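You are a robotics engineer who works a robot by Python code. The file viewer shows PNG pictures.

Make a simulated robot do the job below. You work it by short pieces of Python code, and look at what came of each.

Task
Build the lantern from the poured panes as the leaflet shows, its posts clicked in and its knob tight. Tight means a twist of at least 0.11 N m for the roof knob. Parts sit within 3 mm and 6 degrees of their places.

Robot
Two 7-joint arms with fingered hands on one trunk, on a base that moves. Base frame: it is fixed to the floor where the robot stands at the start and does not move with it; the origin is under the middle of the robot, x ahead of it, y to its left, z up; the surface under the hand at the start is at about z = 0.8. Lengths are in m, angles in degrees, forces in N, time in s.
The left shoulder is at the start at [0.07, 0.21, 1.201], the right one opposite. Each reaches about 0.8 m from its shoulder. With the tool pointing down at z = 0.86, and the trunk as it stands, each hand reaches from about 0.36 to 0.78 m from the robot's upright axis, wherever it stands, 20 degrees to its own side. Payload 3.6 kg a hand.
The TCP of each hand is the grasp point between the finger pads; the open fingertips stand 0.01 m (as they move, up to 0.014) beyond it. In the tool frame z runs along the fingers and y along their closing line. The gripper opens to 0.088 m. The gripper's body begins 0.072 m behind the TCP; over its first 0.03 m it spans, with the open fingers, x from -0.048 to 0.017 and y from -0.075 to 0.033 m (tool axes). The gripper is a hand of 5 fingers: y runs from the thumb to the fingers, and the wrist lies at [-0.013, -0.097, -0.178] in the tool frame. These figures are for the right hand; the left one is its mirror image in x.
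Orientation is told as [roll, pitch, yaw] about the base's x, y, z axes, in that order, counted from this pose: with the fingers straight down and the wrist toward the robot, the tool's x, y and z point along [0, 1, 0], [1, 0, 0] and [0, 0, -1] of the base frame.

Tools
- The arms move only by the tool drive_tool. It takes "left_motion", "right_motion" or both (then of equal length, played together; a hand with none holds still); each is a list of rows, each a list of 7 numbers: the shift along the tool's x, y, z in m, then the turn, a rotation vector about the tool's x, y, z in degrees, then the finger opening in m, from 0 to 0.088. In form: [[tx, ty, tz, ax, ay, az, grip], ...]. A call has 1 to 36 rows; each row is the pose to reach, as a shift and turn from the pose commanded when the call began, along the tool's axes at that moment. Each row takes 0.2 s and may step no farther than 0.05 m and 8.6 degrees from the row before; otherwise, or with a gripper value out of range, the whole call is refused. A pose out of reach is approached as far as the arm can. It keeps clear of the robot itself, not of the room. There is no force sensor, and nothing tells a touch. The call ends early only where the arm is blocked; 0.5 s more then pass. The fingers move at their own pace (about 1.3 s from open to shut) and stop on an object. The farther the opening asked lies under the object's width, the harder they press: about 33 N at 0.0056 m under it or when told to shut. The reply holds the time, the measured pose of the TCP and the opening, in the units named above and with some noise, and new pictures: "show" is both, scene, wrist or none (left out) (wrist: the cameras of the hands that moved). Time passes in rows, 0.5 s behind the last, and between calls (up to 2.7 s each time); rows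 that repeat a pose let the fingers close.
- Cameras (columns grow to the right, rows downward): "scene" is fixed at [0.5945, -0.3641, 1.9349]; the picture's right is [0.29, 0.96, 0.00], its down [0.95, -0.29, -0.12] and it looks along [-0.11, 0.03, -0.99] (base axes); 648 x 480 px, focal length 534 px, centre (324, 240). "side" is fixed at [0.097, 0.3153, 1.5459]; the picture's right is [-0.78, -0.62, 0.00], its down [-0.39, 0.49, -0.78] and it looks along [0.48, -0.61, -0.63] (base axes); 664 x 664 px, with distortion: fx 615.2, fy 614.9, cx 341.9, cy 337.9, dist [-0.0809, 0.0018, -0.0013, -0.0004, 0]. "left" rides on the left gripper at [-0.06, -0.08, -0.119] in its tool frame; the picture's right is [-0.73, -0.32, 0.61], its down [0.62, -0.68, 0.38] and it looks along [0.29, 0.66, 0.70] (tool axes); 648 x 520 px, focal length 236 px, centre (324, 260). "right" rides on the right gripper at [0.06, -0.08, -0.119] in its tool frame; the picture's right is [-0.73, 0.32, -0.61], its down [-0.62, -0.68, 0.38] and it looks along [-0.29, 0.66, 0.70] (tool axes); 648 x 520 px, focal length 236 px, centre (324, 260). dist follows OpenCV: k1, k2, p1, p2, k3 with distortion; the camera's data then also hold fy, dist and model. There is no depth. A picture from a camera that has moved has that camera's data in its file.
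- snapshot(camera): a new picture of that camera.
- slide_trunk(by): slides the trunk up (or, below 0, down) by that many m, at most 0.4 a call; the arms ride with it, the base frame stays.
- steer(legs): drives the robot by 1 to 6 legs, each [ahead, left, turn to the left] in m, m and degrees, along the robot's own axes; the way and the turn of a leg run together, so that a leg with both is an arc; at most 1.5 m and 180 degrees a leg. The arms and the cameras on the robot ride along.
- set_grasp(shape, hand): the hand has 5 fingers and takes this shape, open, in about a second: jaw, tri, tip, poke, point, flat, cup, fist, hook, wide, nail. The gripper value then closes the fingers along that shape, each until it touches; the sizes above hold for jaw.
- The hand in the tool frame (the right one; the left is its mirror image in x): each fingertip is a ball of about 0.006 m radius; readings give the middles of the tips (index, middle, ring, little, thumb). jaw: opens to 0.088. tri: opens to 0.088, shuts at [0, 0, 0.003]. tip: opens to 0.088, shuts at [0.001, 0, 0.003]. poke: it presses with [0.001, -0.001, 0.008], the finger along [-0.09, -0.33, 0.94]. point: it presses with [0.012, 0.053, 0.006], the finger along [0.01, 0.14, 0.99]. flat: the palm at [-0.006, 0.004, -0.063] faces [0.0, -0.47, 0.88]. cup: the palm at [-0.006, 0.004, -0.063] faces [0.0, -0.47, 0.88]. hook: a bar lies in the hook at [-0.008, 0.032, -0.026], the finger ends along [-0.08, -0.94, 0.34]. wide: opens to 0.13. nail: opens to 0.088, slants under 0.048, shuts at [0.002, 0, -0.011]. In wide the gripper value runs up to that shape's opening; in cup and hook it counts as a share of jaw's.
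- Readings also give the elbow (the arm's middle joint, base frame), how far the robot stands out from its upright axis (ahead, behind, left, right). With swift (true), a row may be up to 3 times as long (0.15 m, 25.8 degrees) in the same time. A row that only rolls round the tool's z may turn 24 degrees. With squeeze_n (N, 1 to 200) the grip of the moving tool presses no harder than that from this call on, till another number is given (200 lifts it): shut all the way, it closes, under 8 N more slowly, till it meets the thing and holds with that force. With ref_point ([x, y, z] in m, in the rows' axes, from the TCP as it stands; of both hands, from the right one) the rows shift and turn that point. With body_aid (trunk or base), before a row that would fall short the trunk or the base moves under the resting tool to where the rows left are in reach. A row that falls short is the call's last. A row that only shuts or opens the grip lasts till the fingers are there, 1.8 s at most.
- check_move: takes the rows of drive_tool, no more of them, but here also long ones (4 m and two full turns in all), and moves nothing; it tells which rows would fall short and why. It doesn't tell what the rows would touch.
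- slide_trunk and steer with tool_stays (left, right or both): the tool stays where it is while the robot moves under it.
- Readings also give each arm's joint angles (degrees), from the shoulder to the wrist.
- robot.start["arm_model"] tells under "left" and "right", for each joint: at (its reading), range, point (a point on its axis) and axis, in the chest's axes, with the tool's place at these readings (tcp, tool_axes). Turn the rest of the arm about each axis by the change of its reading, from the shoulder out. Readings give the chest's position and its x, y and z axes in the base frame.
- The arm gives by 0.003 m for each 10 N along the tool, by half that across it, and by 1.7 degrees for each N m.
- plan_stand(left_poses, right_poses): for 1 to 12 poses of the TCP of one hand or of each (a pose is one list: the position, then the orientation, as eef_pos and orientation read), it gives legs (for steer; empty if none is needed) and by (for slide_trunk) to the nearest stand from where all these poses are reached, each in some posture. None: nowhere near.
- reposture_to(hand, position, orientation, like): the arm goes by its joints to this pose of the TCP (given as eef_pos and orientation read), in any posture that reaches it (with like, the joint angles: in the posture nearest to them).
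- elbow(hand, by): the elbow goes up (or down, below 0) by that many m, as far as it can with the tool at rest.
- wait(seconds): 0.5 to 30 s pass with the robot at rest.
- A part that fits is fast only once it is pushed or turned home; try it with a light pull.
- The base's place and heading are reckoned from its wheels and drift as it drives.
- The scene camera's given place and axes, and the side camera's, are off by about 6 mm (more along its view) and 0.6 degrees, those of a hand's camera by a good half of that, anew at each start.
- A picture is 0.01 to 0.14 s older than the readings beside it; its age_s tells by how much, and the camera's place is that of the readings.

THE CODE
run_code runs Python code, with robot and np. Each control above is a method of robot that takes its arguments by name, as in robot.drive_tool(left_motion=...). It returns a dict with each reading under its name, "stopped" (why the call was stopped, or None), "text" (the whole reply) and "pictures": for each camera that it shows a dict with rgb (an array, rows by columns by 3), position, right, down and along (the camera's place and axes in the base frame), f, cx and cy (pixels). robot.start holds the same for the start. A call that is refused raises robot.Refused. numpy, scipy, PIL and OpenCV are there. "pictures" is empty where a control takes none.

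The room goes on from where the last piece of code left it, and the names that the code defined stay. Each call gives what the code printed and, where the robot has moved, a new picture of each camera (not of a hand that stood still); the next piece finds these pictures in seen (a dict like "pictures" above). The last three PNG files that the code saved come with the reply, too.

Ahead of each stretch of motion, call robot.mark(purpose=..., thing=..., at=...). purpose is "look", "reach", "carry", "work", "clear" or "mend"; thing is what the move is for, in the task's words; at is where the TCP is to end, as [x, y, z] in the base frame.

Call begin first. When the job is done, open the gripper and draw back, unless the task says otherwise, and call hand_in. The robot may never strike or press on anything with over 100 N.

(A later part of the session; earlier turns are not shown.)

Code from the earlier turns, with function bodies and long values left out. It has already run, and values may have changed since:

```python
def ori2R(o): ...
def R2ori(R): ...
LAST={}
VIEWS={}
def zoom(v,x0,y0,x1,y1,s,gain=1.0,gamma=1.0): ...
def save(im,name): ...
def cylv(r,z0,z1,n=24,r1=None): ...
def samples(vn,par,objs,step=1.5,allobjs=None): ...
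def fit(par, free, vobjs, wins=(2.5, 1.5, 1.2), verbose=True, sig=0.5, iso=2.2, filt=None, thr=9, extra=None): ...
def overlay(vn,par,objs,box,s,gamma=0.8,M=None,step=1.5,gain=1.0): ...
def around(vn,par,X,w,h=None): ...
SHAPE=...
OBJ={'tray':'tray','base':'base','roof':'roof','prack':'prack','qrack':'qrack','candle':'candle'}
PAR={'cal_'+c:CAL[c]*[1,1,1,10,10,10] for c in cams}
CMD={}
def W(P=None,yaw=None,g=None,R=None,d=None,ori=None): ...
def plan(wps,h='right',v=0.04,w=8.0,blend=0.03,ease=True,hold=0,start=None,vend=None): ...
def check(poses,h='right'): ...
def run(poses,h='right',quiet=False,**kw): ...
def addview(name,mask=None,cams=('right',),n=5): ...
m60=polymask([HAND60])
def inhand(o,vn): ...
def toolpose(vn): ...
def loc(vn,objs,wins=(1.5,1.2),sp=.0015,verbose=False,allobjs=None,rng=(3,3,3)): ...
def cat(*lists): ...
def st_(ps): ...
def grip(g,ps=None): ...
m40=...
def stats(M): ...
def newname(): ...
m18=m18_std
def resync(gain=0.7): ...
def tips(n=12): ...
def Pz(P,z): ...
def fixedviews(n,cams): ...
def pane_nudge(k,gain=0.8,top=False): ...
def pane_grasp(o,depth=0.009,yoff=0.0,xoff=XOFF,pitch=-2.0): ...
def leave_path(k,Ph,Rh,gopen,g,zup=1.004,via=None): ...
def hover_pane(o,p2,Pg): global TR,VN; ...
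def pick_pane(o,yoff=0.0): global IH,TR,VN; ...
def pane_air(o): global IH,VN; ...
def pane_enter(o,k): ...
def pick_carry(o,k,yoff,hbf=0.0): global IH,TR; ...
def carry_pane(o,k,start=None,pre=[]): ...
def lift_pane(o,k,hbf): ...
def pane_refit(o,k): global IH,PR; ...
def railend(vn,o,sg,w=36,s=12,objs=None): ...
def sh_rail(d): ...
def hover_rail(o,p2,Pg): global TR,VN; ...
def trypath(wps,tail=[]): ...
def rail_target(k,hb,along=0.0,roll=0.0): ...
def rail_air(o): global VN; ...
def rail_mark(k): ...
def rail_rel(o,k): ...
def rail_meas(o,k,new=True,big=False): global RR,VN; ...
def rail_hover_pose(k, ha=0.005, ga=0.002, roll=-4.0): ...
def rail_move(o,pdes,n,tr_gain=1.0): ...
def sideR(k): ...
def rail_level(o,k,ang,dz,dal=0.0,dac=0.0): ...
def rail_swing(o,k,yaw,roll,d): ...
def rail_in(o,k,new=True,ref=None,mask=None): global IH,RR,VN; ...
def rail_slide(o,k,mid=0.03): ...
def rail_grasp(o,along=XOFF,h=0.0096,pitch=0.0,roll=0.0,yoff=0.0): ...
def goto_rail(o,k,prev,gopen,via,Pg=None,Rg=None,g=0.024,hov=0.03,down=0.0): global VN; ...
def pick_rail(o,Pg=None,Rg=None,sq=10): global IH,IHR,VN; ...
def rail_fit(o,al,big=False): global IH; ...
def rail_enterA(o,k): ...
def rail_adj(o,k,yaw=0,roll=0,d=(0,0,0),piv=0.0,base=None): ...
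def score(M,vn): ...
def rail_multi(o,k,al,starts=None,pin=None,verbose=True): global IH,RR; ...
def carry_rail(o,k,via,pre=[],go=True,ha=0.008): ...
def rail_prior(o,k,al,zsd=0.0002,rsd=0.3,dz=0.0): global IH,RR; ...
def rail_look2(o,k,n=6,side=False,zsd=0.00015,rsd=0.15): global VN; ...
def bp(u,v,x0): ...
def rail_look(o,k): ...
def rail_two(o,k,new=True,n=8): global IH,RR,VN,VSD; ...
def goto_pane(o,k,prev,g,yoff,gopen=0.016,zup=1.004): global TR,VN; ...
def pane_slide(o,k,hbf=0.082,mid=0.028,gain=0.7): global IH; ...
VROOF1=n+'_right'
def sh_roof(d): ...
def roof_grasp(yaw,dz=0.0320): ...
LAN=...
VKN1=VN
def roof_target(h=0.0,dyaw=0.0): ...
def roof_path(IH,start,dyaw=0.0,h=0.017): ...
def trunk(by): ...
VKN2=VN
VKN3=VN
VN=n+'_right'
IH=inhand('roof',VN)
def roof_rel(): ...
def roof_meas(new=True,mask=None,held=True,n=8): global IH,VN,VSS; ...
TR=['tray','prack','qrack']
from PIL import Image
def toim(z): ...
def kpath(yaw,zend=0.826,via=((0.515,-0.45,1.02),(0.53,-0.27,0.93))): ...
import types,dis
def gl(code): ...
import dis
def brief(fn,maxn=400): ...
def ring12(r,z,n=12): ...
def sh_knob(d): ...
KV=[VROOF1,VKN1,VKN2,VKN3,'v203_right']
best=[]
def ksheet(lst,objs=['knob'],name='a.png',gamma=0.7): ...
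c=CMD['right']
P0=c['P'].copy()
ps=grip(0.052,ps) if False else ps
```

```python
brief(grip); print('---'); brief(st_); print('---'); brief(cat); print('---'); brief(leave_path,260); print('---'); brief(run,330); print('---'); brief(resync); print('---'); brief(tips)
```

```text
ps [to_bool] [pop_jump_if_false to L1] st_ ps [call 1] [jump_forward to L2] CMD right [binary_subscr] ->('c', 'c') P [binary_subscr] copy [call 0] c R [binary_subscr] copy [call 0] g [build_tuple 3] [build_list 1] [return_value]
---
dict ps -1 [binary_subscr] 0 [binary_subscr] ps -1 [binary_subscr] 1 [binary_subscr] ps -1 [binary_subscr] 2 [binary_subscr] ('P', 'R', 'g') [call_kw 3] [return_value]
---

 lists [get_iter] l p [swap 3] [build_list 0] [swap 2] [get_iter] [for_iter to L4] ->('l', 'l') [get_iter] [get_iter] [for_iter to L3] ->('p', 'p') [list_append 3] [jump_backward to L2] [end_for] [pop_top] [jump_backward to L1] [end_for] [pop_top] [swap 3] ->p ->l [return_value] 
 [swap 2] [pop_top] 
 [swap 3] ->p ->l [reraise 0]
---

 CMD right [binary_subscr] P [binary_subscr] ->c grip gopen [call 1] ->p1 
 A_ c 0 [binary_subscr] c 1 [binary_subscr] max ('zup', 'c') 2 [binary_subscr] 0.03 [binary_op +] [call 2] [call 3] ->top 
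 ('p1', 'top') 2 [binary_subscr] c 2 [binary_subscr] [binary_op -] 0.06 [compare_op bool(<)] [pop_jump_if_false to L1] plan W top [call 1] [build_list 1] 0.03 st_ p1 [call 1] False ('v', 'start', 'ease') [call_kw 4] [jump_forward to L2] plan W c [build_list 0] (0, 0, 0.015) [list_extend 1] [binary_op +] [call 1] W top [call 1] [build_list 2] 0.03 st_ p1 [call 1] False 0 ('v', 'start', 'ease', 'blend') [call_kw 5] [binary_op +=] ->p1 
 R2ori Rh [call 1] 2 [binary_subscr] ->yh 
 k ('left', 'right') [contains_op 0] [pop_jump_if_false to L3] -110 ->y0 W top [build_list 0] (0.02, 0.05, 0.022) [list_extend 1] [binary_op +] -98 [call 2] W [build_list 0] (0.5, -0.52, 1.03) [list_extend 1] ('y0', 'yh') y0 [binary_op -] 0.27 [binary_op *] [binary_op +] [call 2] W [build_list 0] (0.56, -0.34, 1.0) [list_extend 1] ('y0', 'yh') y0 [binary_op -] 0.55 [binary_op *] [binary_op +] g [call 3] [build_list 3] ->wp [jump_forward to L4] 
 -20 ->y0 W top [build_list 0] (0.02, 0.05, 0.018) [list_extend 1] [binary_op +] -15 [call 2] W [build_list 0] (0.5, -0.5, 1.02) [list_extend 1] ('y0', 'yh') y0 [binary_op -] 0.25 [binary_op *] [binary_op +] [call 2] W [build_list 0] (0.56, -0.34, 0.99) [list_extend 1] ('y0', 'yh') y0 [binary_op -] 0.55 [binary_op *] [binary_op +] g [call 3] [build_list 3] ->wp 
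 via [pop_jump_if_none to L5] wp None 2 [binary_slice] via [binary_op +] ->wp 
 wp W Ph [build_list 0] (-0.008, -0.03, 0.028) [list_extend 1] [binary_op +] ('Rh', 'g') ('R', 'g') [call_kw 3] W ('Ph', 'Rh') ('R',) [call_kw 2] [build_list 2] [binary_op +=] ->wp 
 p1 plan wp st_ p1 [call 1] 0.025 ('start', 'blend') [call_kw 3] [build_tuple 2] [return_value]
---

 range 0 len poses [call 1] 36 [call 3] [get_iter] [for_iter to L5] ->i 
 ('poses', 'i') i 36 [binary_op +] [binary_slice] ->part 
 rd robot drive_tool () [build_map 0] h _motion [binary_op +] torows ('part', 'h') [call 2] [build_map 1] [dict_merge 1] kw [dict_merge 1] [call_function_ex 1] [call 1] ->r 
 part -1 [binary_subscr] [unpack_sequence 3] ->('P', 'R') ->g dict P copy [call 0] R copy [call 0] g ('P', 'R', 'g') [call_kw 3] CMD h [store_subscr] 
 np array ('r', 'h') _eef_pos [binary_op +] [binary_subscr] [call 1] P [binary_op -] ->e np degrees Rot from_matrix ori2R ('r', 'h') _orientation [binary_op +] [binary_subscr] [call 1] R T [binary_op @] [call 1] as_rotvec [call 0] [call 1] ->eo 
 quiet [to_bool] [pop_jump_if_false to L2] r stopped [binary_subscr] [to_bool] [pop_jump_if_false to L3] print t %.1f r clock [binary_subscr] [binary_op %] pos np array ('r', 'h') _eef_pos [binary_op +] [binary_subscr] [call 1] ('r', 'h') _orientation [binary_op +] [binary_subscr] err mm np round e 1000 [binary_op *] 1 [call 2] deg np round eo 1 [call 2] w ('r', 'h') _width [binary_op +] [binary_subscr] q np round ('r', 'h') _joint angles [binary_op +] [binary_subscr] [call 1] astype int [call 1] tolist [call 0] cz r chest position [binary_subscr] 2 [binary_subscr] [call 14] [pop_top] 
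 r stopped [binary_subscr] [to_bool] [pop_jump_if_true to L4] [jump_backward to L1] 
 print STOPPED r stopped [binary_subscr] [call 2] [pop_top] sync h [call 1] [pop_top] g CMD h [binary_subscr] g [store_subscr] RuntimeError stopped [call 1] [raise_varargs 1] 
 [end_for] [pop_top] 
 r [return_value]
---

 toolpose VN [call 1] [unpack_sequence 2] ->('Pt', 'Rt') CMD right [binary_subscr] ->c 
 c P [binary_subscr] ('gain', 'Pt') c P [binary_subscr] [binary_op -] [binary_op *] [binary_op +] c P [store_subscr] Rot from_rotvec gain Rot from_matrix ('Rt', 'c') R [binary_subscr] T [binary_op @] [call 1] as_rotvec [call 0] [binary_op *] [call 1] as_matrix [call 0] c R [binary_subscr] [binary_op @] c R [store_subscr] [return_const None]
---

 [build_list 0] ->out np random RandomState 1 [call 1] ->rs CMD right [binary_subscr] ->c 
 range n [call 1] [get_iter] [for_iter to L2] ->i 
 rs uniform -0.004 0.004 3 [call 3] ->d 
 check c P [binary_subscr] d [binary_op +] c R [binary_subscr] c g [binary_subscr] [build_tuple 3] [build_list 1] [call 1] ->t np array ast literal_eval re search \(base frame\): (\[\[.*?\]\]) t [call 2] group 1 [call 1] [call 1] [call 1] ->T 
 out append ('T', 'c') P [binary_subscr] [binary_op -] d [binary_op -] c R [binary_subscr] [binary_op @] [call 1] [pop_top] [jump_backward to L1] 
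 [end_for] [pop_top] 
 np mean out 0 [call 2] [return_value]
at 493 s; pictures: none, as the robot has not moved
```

```python
c=CMD['right']; P0=c['P'].copy()
KY=25.2
p1=[(P0+[0,0,0.002],c['R'].copy(),0.0)]
p1+=grip(0.052,p1)
p1+=plan([W(P=P0+[0,0,0.018]),W(P=P0+[0.002,0.002,0.044])],v=0.025,start=st_(p1),ease=False,blend=0)
kh=np.array([0.499,-0.2109,0.857])
p2=plan([W(P=P0+[0.022,0.06,0.056],yaw=20),W(P=np.array([0.505,-0.46,1.03]),yaw=21),W(P=np.array([0.515,-0.26,0.915]),yaw=KY),W(P=kh+[0,-0.003,0.02],yaw=KY),W(P=kh,yaw=KY)],start=st_(p1),blend=0.025)
print(len(p1),len(p2)); t=check(p1+p2+[(kh-[0,0,0.03],p2[-1][1],0.052)]); print(t[:200])
for p in p1+p2: print(np.round(p[0],3),np.round(R2ori(p[1]),1),p[2])
```

```text
4 16
every row is in reach
right fingertips at the last pose, as now bent (base frame): [[0.514, -0.195, 0.824], [0.521, -0.209, 0.824], [0.504, -0.232, 0.882], [0.508, -0.241, 0.886], [0.48, -0.221, 0.825
[ 0.436 -0.705  1.017] [-0.9 -0.6 19.6] 0.0
[ 0.436 -0.705  1.017] [-0.9 -0.6 19.6] 0.052
[ 0.437 -0.704  1.038] [-0.9 -0.6 19.6] 0.052
[ 0.438 -0.703  1.059] [-0.9 -0.6 19.6] 0.052
[ 0.445 -0.684  1.063] [-0.6 -0.4 19.7] 0.052
[ 0.457 -0.648  1.069] [-0. -0. 20.] 0.052
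[ 0.467 -0.61   1.064] [ 0.   0.  20.2] 0.052
[ 0.477 -0.573  1.055] [ 0.   0.  20.4] 0.052
[ 0.486 -0.536  1.047] [ 0.   0.  20.6] 0.052
[ 0.495 -0.498  1.039] [ 0.   0.  20.8] 0.052
[ 0.504 -0.461  1.029] [ 0.  0. 21.] 0.052
[ 0.507 -0.427  1.011] [ 0.   0.  21.7] 0.052
[ 0.508 -0.392  0.991] [ 0.   0.  22.4] 0.052
[ 0.51  -0.358  0.971] [ 0.   0.  23.1] 0.052
[ 0.512 -0.324  0.952] [ 0.   0.  23.9] 0.052
[ 0.514 -0.29   0.932] [ 0.   0.  24.6] 0.052
[ 0.513 -0.257  0.912] [ 0.   0.  25.2] 0.052
[ 0.504 -0.227  0.887] [ 0.   0.  25.2] 0.052
[ 0.499 -0.214  0.868] [ 0.   0.  25.2] 0.052
[ 0.499 -0.211  0.857] [ 0.   0.  25.2] 0.052
at 493 s; pictures: scene, side
```

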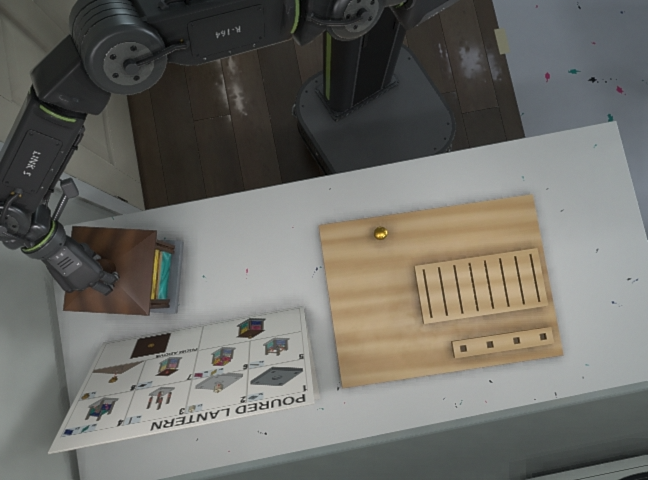

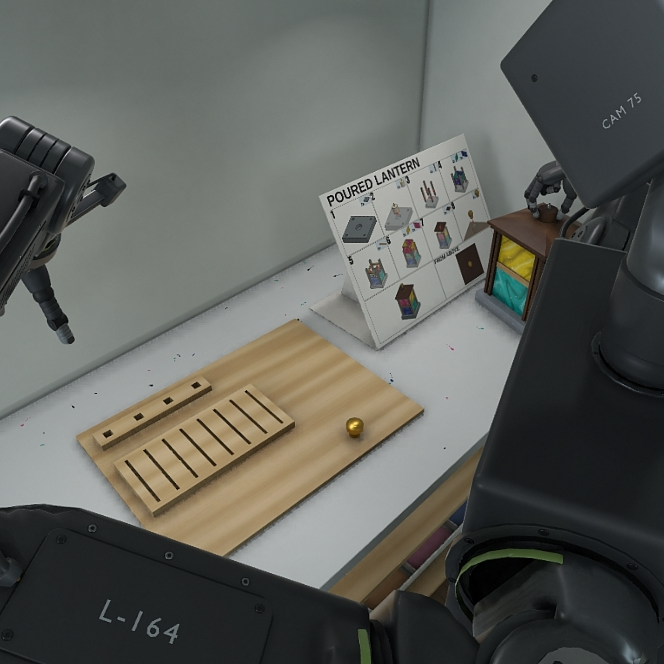

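```python
robot.mark(purpose='clear',thing='roof',at=[float(x) for x in p1[-1][0]])
run(p1)
if 'roof' not in LAN: LAN+=['roof']
roof_meas(held=False,mask=m60)
VRF=VN; ROOFP=PAR['roof'].copy()
robot.mark(purpose='reach',thing='knob',at=[0.499,-0.2109,0.829])
run(p2)
nm=newname(); addview(nm,m60,('right','scene','side'),n=8); VN=nm+'_right'; VKH=VN; VSK=fixedviews(nm,['scene','side'])
loc(VN,TR,allobjs=TR+['knob'])
print(np.round(toolpose(VN)[0],4), np.round(R2ori(toolpose(VN)[1]),1))
save(overlay(VN,PAR,TR+['knob'],(0,0,648,520),2,gamma=0.7),'c.png')
```

```text
t 495.0 pos [ 0.4388 -0.7055  1.0604] [-0.7, -0.5, 19.8] err mm [ 0.4 -2.7  1.2] deg [0.2 0.1 0.2] w 0.0517 q [22, 119, -87, 57, 15, 64, 80] cz 1.2269
 loc v209_right n 233 med 0.10 inl 0.96 [-0.1 -0.8  0.2] [ 0.04 -0.1  -0.02]
 hand cam [-0.62 -0.53  0.57  0.02  0.06  0.12] {'v209_right': (454, 0.09, 0.93)} inhand [ 0.3 -2.1 73.8] tool-cmd [ 0.9 -2.8 -0.4]
 fixed    [-0.63 -0.53  0.95 -0.03 -0.01  0.02] {'v209_scene': (244, 0.15, 0.93), 'v209_side': (136, 0.16, 0.82)}
t 498.8 pos [ 0.499  -0.2105  0.8562] [0.2, 0.0, 25.2] err mm [ 0.   0.4 -0.8] deg [ 0.2  0.1 -0. ] w 0.0517 q [-12, 78, -27, 133, 20, -46, 58] cz 1.2263
 loc v210_right n 1062 med 0.10 inl 0.99 [ 1.   0.3 -0.1] [ 0.06  0.05 -0.04]
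[ 0.4998 -0.2113  0.8553] [ 0.2 -0.  25.3]
at 499 s; pictures: scene, right, side, a.png, b.png, c.png
```

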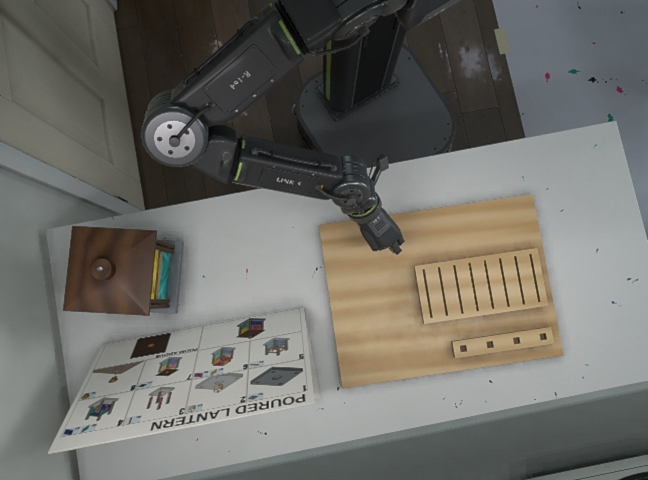

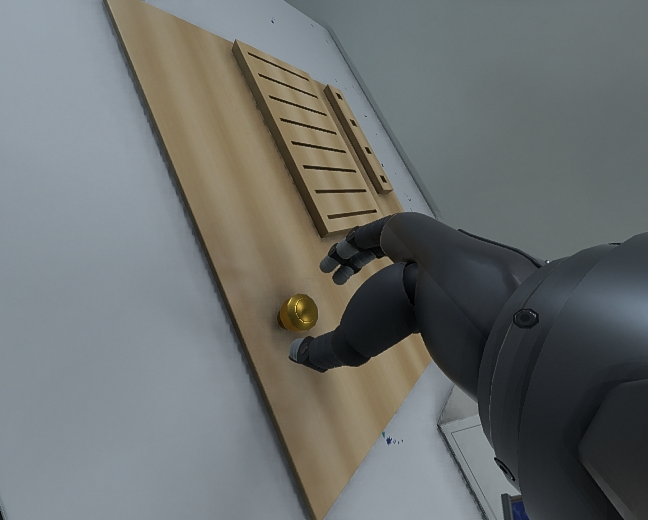

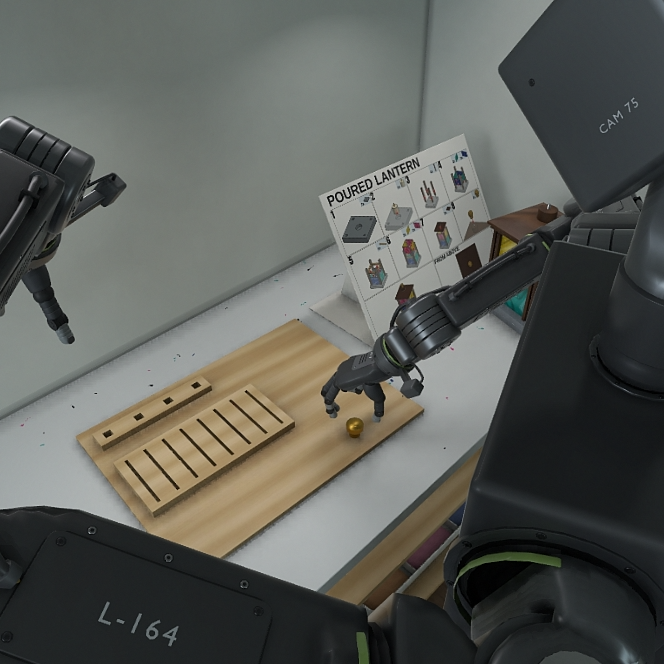

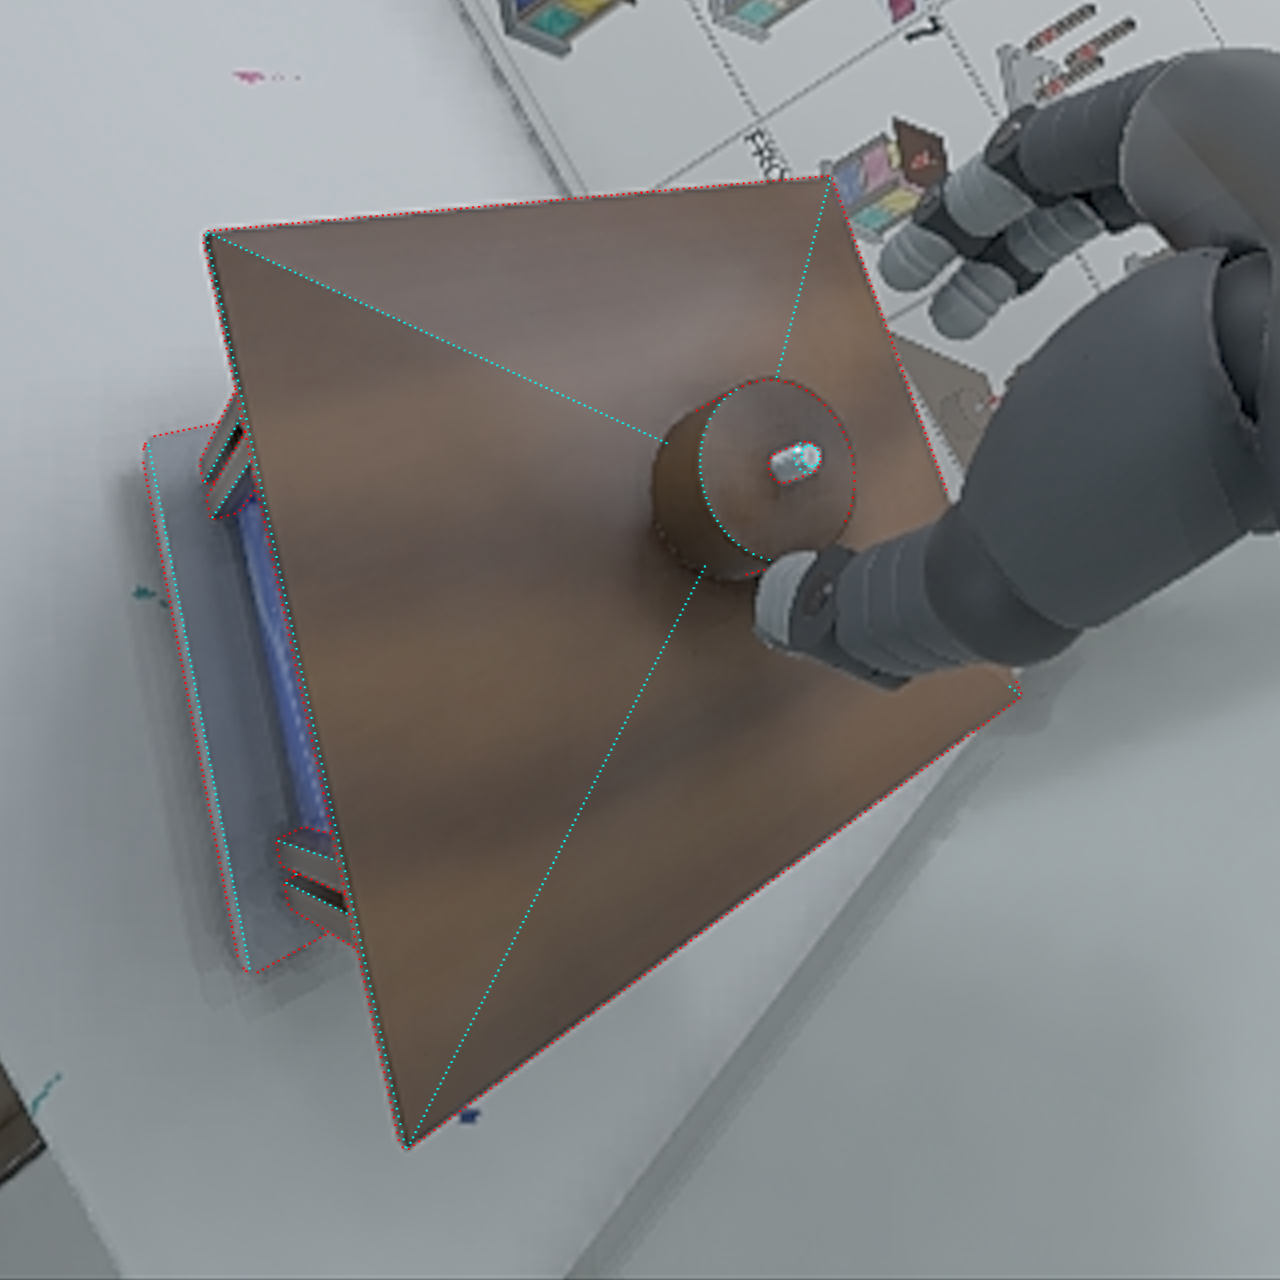

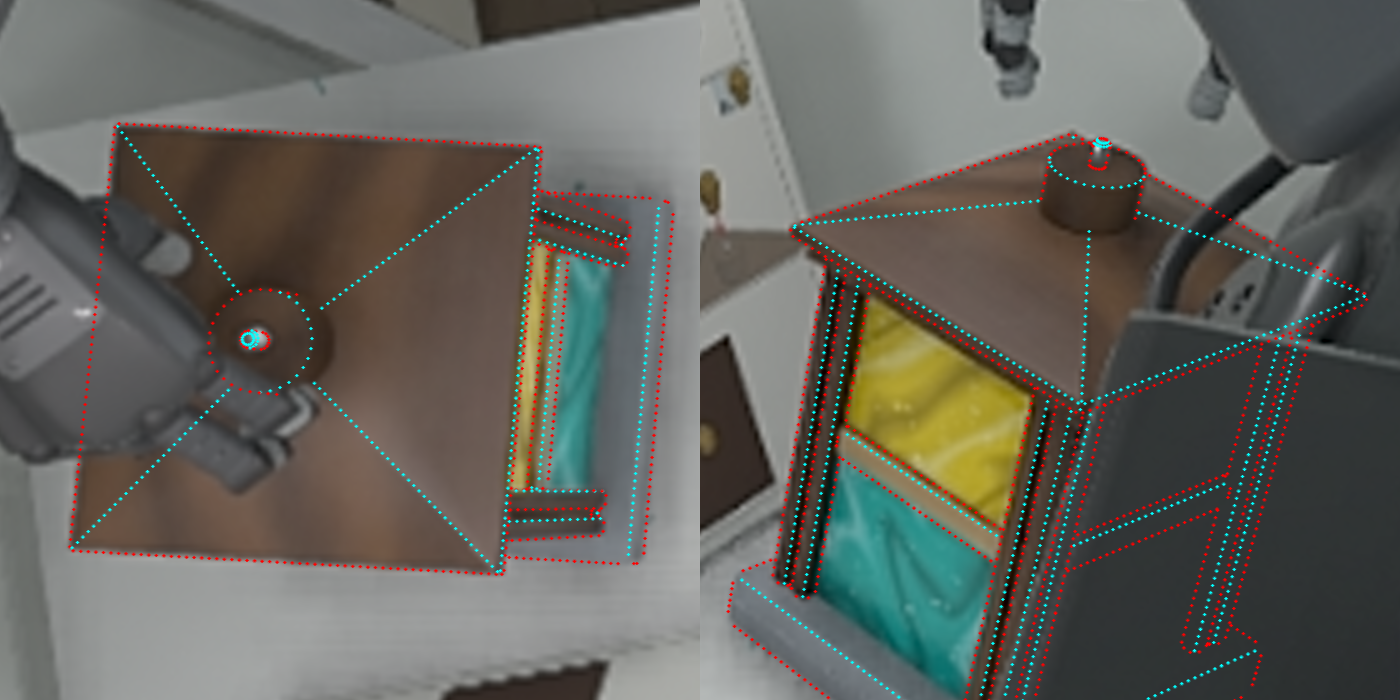

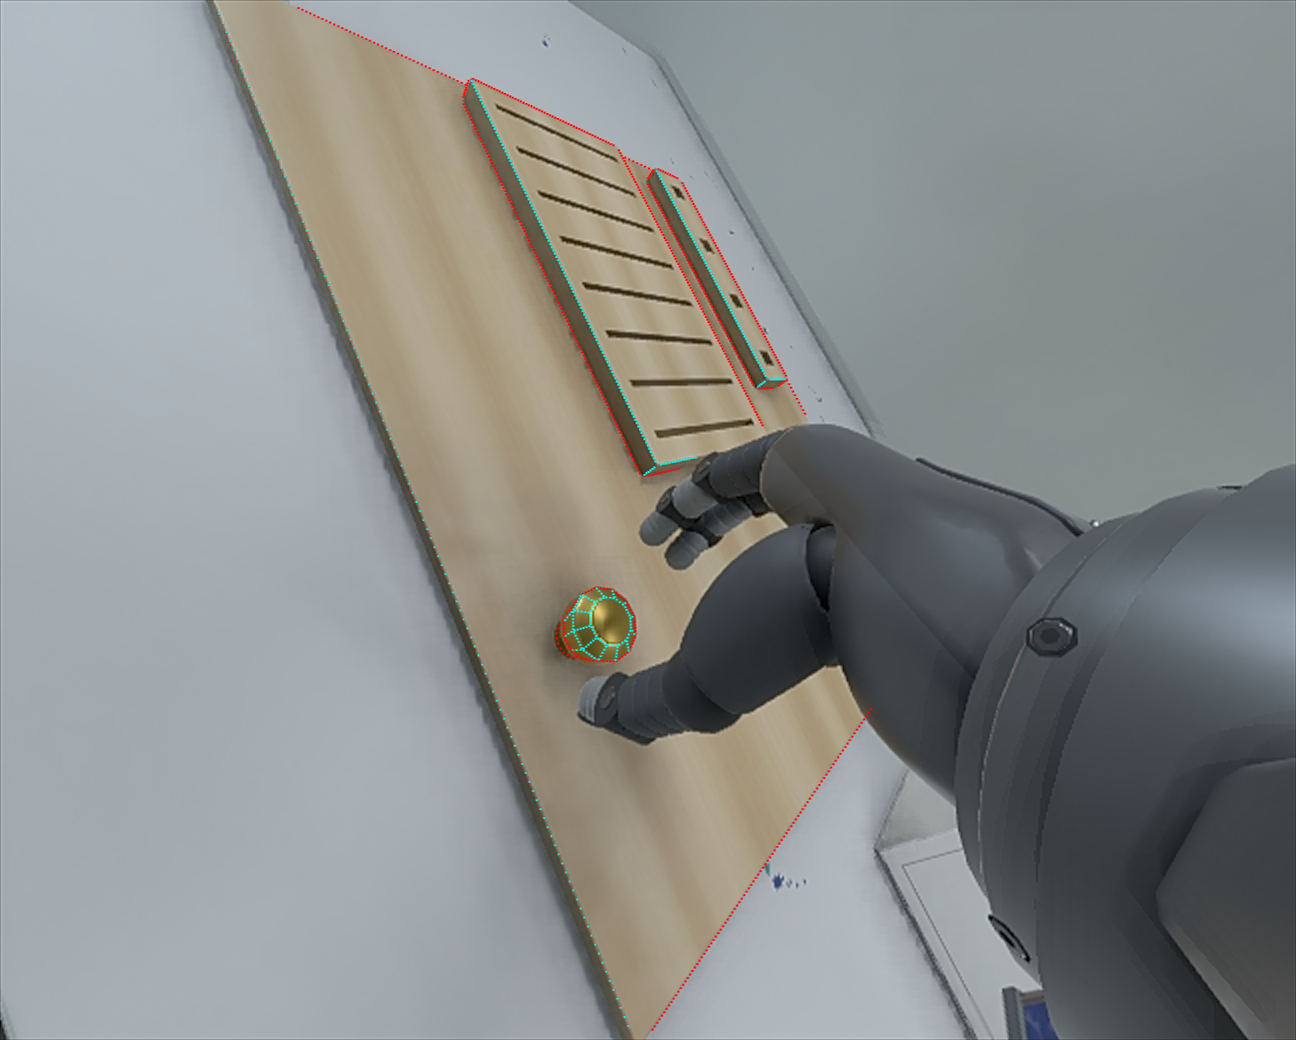

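```python
print(LAST['right_elbow'])
bx=around(VKH,PAR,PAR['knob'][:3]+[0,0,0.016],56,56)
z1=toim(zoom(VIEWS[VKH],*bx,13,gamma=0.55)); z2=toim(overlay(VKH,PAR,['knob'],bx,13,gamma=0.55))
sheet=Image.new('RGB',(z1.width*2,z1.height)); sheet.paste(z1,(0,0)); sheet.paste(z2,(z1.width,0)); sheet.save('a.png')
```

```text
[0.2825, -0.5021, 1.151]
at 499 s; pictures: a.png
```

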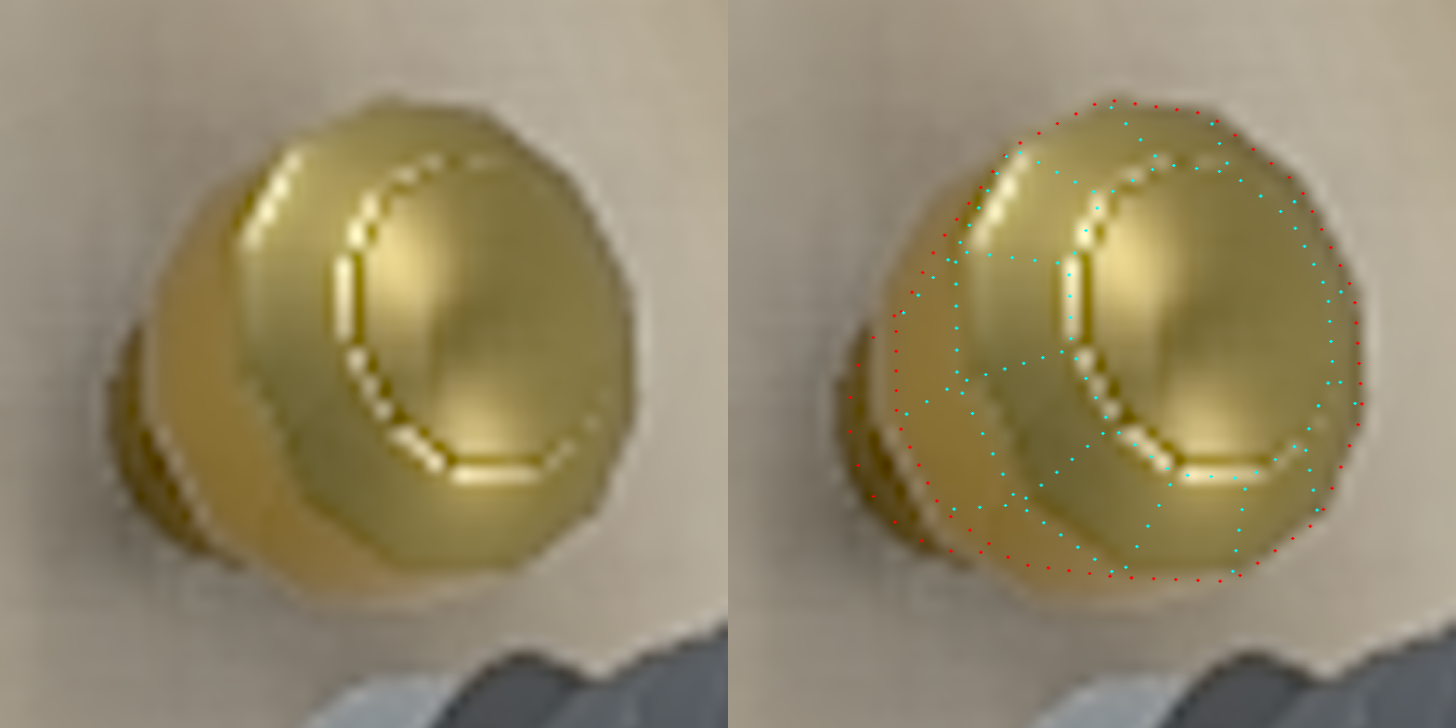

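```python
def sh_knob(d):
    rn,hn,z1,r2,z2,r4,z4=d[:7]
    return [('round',cylv(rn,0,z1,24)),('solid',np.vstack([ring12(r2,z1),ring12(r2,z2),ring12(r4,z4)]))]
SHAPE['knob']=sh_knob
PAR['d_knob']=np.array([0.009,0.011,0.0135,0.014,0.0238,0.009,0.0275])
KV2=KV+[VKH]
M,SD=fit(PAR,{'knob':([0,1,3],None,[0.004,0.004,8]),'d_knob':([0,2,3,4,5,6],None,[0.002,0.003,0.002,0.003,0.002,0.003])},{v_:(['knob'],['knob']) for v_ in KV2},wins=(2,1.5,1.2),verbose=False,thr=4)
print(stats(M),np.round(PAR['knob'],4),np.round(PAR['d_knob']*1000,2),SD)
ksheet([(VKN1,100),(VKH,56),(VROOF1,125),('s0_right',42),('v198_side',36),(VSK[1],36)])
print(tips(6)*1000)
```

```text
{'v192_right': (204, 0.2, 0.86), 'v200_right': (266, 0.14, 0.83), 'v201_right': (287, 0.21, 0.82), 'v202_right': (274, 0.14, 0.81), 'v203_right': (148, 0.39, 0.67), 'v210_right': (119, 0.31, 0.78)} [ 0.4991 -0.2109  0.8077 10.2276  0.      0.    ] [ 8.98 11.   13.68 13.99 23.35  9.01 27.19] {'knob': array([0.    , 0.    , 0.1571]), 'd_knob': array([0.0002, 0.0002, 0.    , 0.0001, 0.    , 0.0001])}
[[  7.054   31.5836   2.8474]
 [ -7.2634  31.4774   2.8474]
 [-21.2799  -6.0634 -46.1526]
 [-31.2241  -7.243  -52.1526]
 [ -0.4519 -33.102    1.8474]]
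at 499 s; pictures: scene, side, a.png
```

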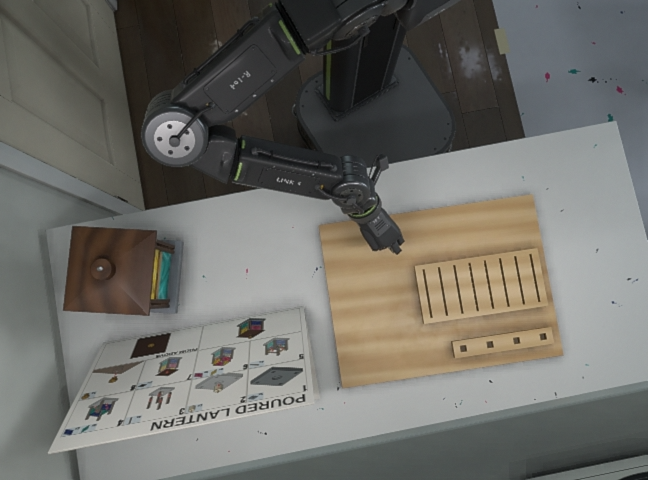

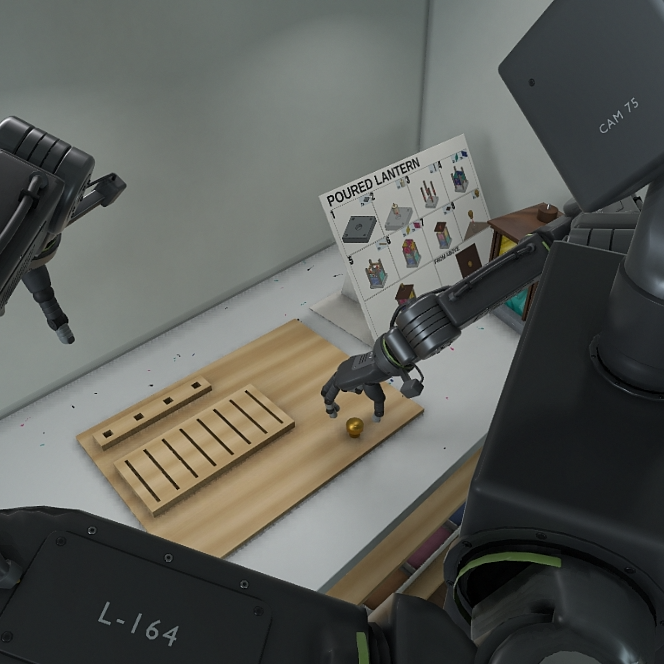

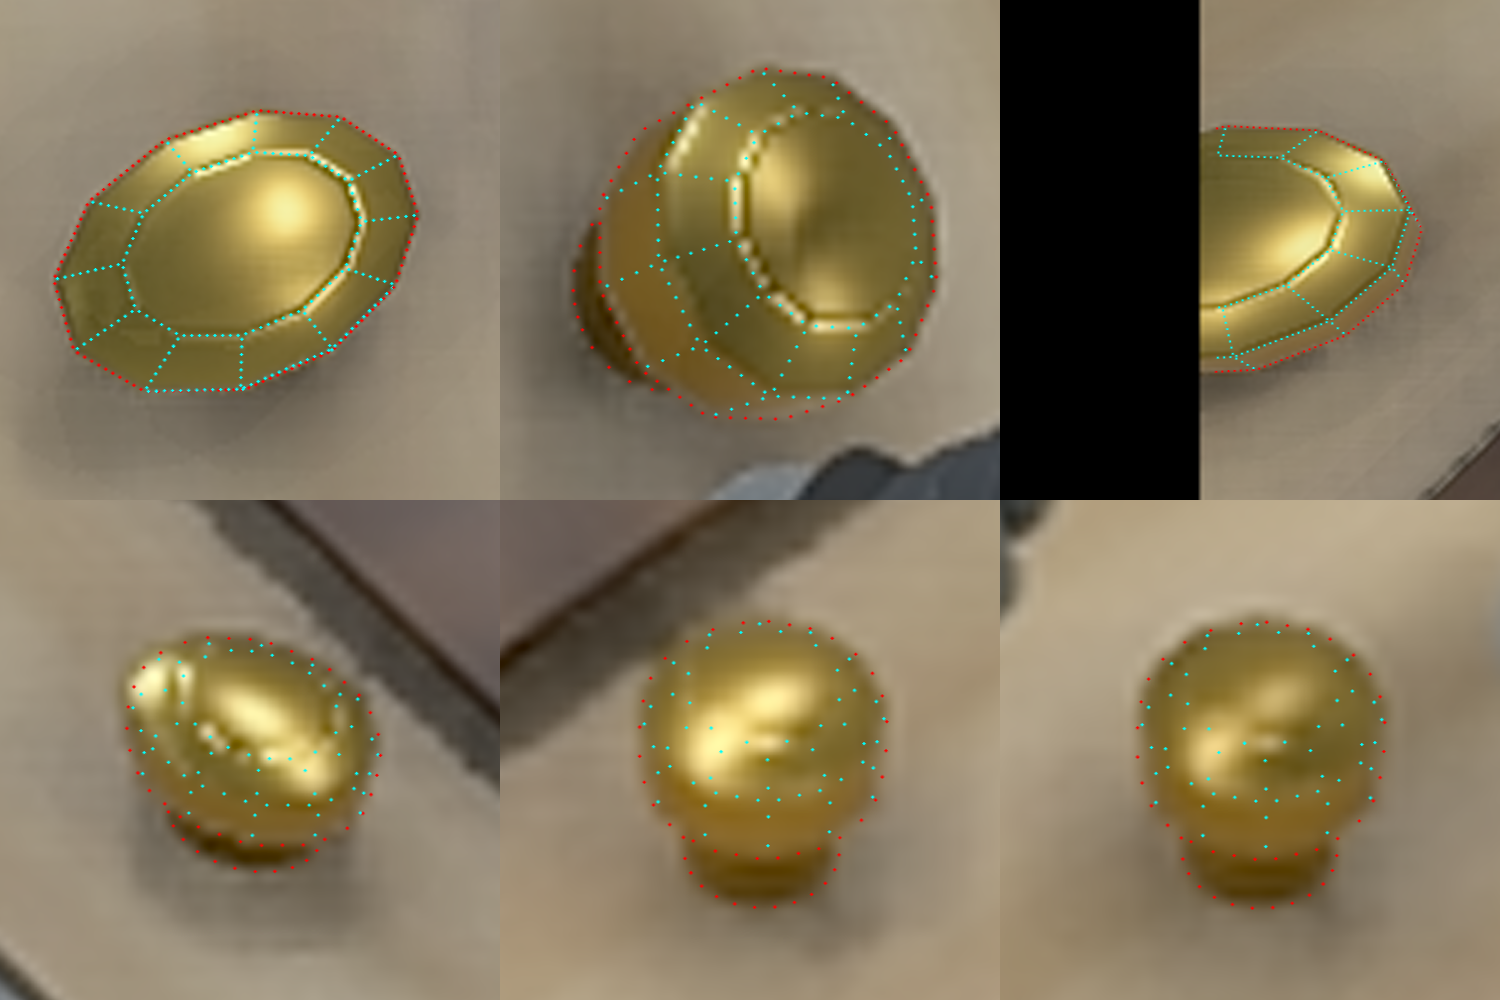

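```python
resync(0.8)
Rg=ori2R([0,0,KY])
kc=PAR['knob'][:3]+[0,0,0.0186]
Pg=kc-Rg@np.array([-0.0006,-0.0002,0.0024])
print(np.round(Pg,4), np.round(CMD['right']['P'],4))
ps=plan([W(P=np.r_[Pg[:2],Pg[2]+0.012],R=Rg,g=0.046),W(P=Pg,R=Rg,g=0.042)],v=0.012,blend=0.003)
print(len(ps),check(ps)[:30])
run(ps)
def knob_look(mask=m40,held=False,objs=TR,n=6,fixed=False,w=60):
    global VN,IH,VSK
    nm=newname(); addview(nm,mask,('right','scene','side') if fixed else ('right',),n=n); VN=nm+'_right'
    if fixed: VSK=fixedviews(nm,['scene','side'])
    loc(VN,objs,allobjs=objs+['knob'])
knob_look()
Pt,Rt=toolpose(VN); print('tool-target',np.round((Pt-Pg)*1000,1),np.round(R2ori(Rt),1)); print('knob in tool',np.round(Rt.T@(kc-Pt)*1000,1))
bx=around(VN,PAR,kc,150,150); save(overlay(VN,PAR,['knob'],bx,7,gamma=0.6),'a.png')
```

```text
[ 0.499  -0.2103  0.8287] [ 0.4996 -0.2113  0.8556]
4 every row is in reach
right fi
t 500.1 pos [ 0.4986 -0.2079  0.8308] [0.2, 0.0, 25.2] err mm [-0.4  2.4  2.1] deg [ 0.2  0.1 -0. ] w 0.0409 q [-12, 73, -29, 129, 18, -45, 56] cz 1.2263
 loc v211_right n 1024 med 0.10 inl 0.98 [ 0.  -0.3 -0.5] [ 0.06 -0.    0.06]
tool-target [1.3 1.  0.8] [ 0.2  0.  25.3]
knob in tool [-1.  -1.8  3.2]
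at 500 s; pictures: scene, right, side, a.png
```

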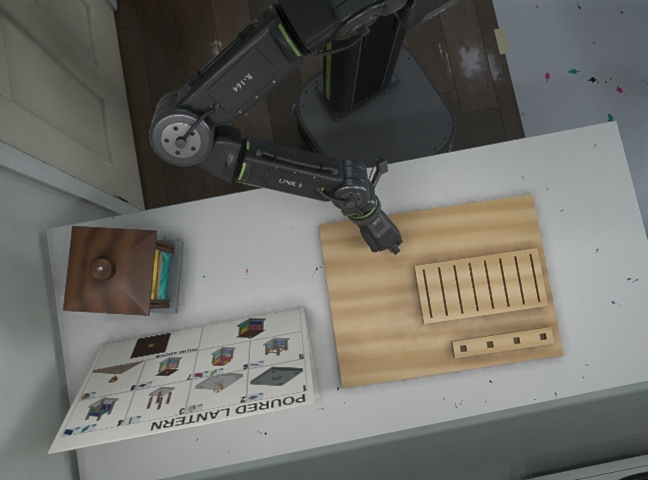

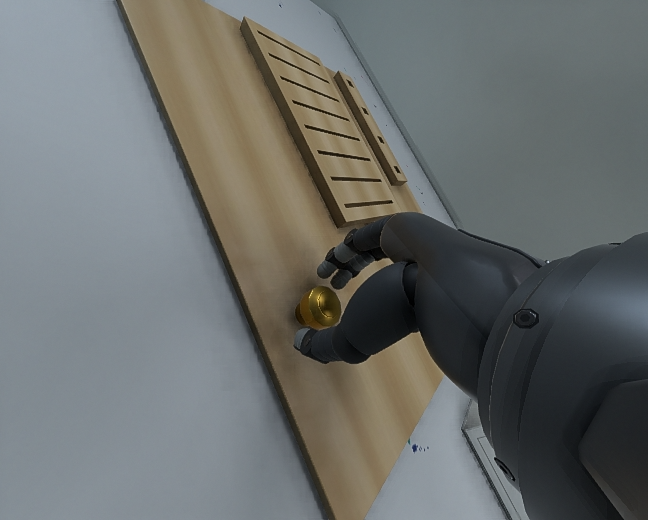

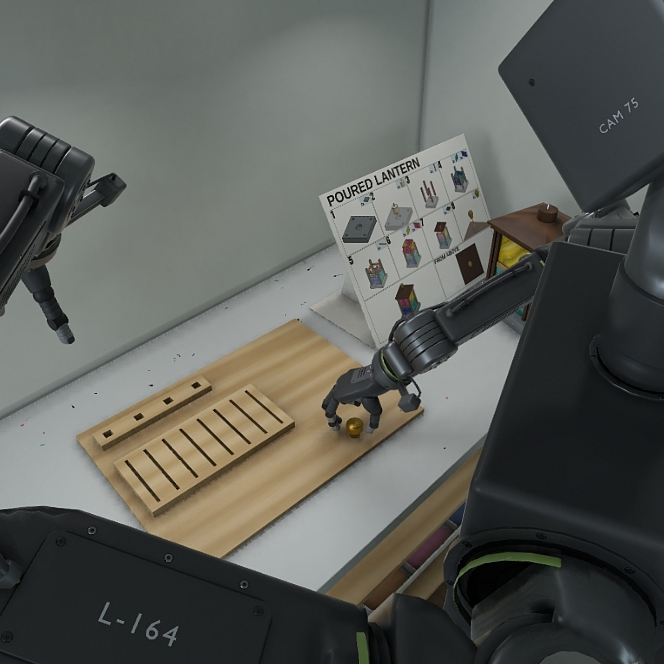

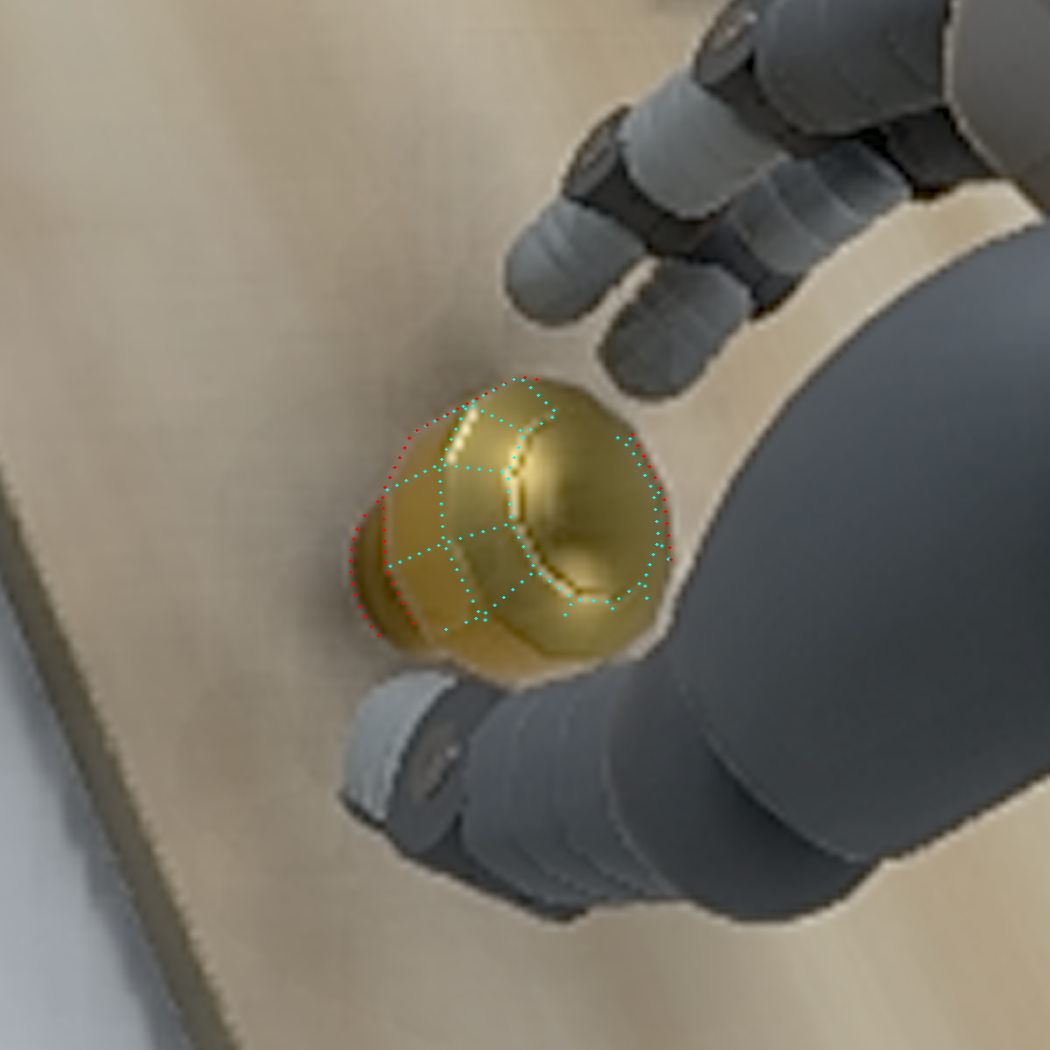

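```python
c=CMD['right']
Pn=c['P']+c['R']@np.array([-0.0003,-0.0013,0.0005])
ps=[(Pn,c['R'].copy(),0.040)]
ps+=grip(0.0,ps)
run(ps,squeeze_n=12)
def knob_fit(vn=None,objs=['knob'],sd=(0.002,0.002,0.002,4,4,4),wins=(3,2,1.5,1.2)):
    vn=vn or VN
    M,SD=fit(PAR,{'knob':(range(6),None,list(sd))},{vn:(['knob'],objs)},wins=wins,verbose=False,thr=4)
    return M,SD
knob_look(mask=m18)
M,SD=knob_fit(sd=(0.002,0.002,0.0003,6,2,2))
IH=inhand('knob',VN)
print(stats(M),np.round(PAR['knob'],4),'inhand',np.round(IH[1]*1000,1)); print(np.round(tips(4)*1000,1))
bx=around(VN,PAR,kc,150,150); save(overlay(VN,PAR,['knob'],bx,7,gamma=0.6),'a.png')
```

```text
t 502.1 pos [ 0.4977 -0.2102  0.8314] [0.2, 0.0, 25.2] err mm [-0.2  0.9  3.2] deg [ 0.2  0.1 -0. ] w 0.0204 q [-12, 74, -29, 129, 17, -45, 56] cz 1.2263
 loc v212_right n 1030 med 0.10 inl 0.99 [ 0.6 -1.2 -0.1] [ 0.02  0.06 -0.07]
{'v212_right': (73, 0.18, 0.75)} [ 0.4988 -0.2109  0.8077  8.4447  0.6522  0.599 ] inhand [-0.1 -0.2 22. ]
[[  8.1  14.5   1.5]
 [ -6.6  15.3   1.5]
 [-20.5  -6.7 -52.7]
 [-29.5  -7.6 -57.7]
 [  0.2 -17.9   0.5]]
at 502 s; pictures: scene, right, side, a.png
```

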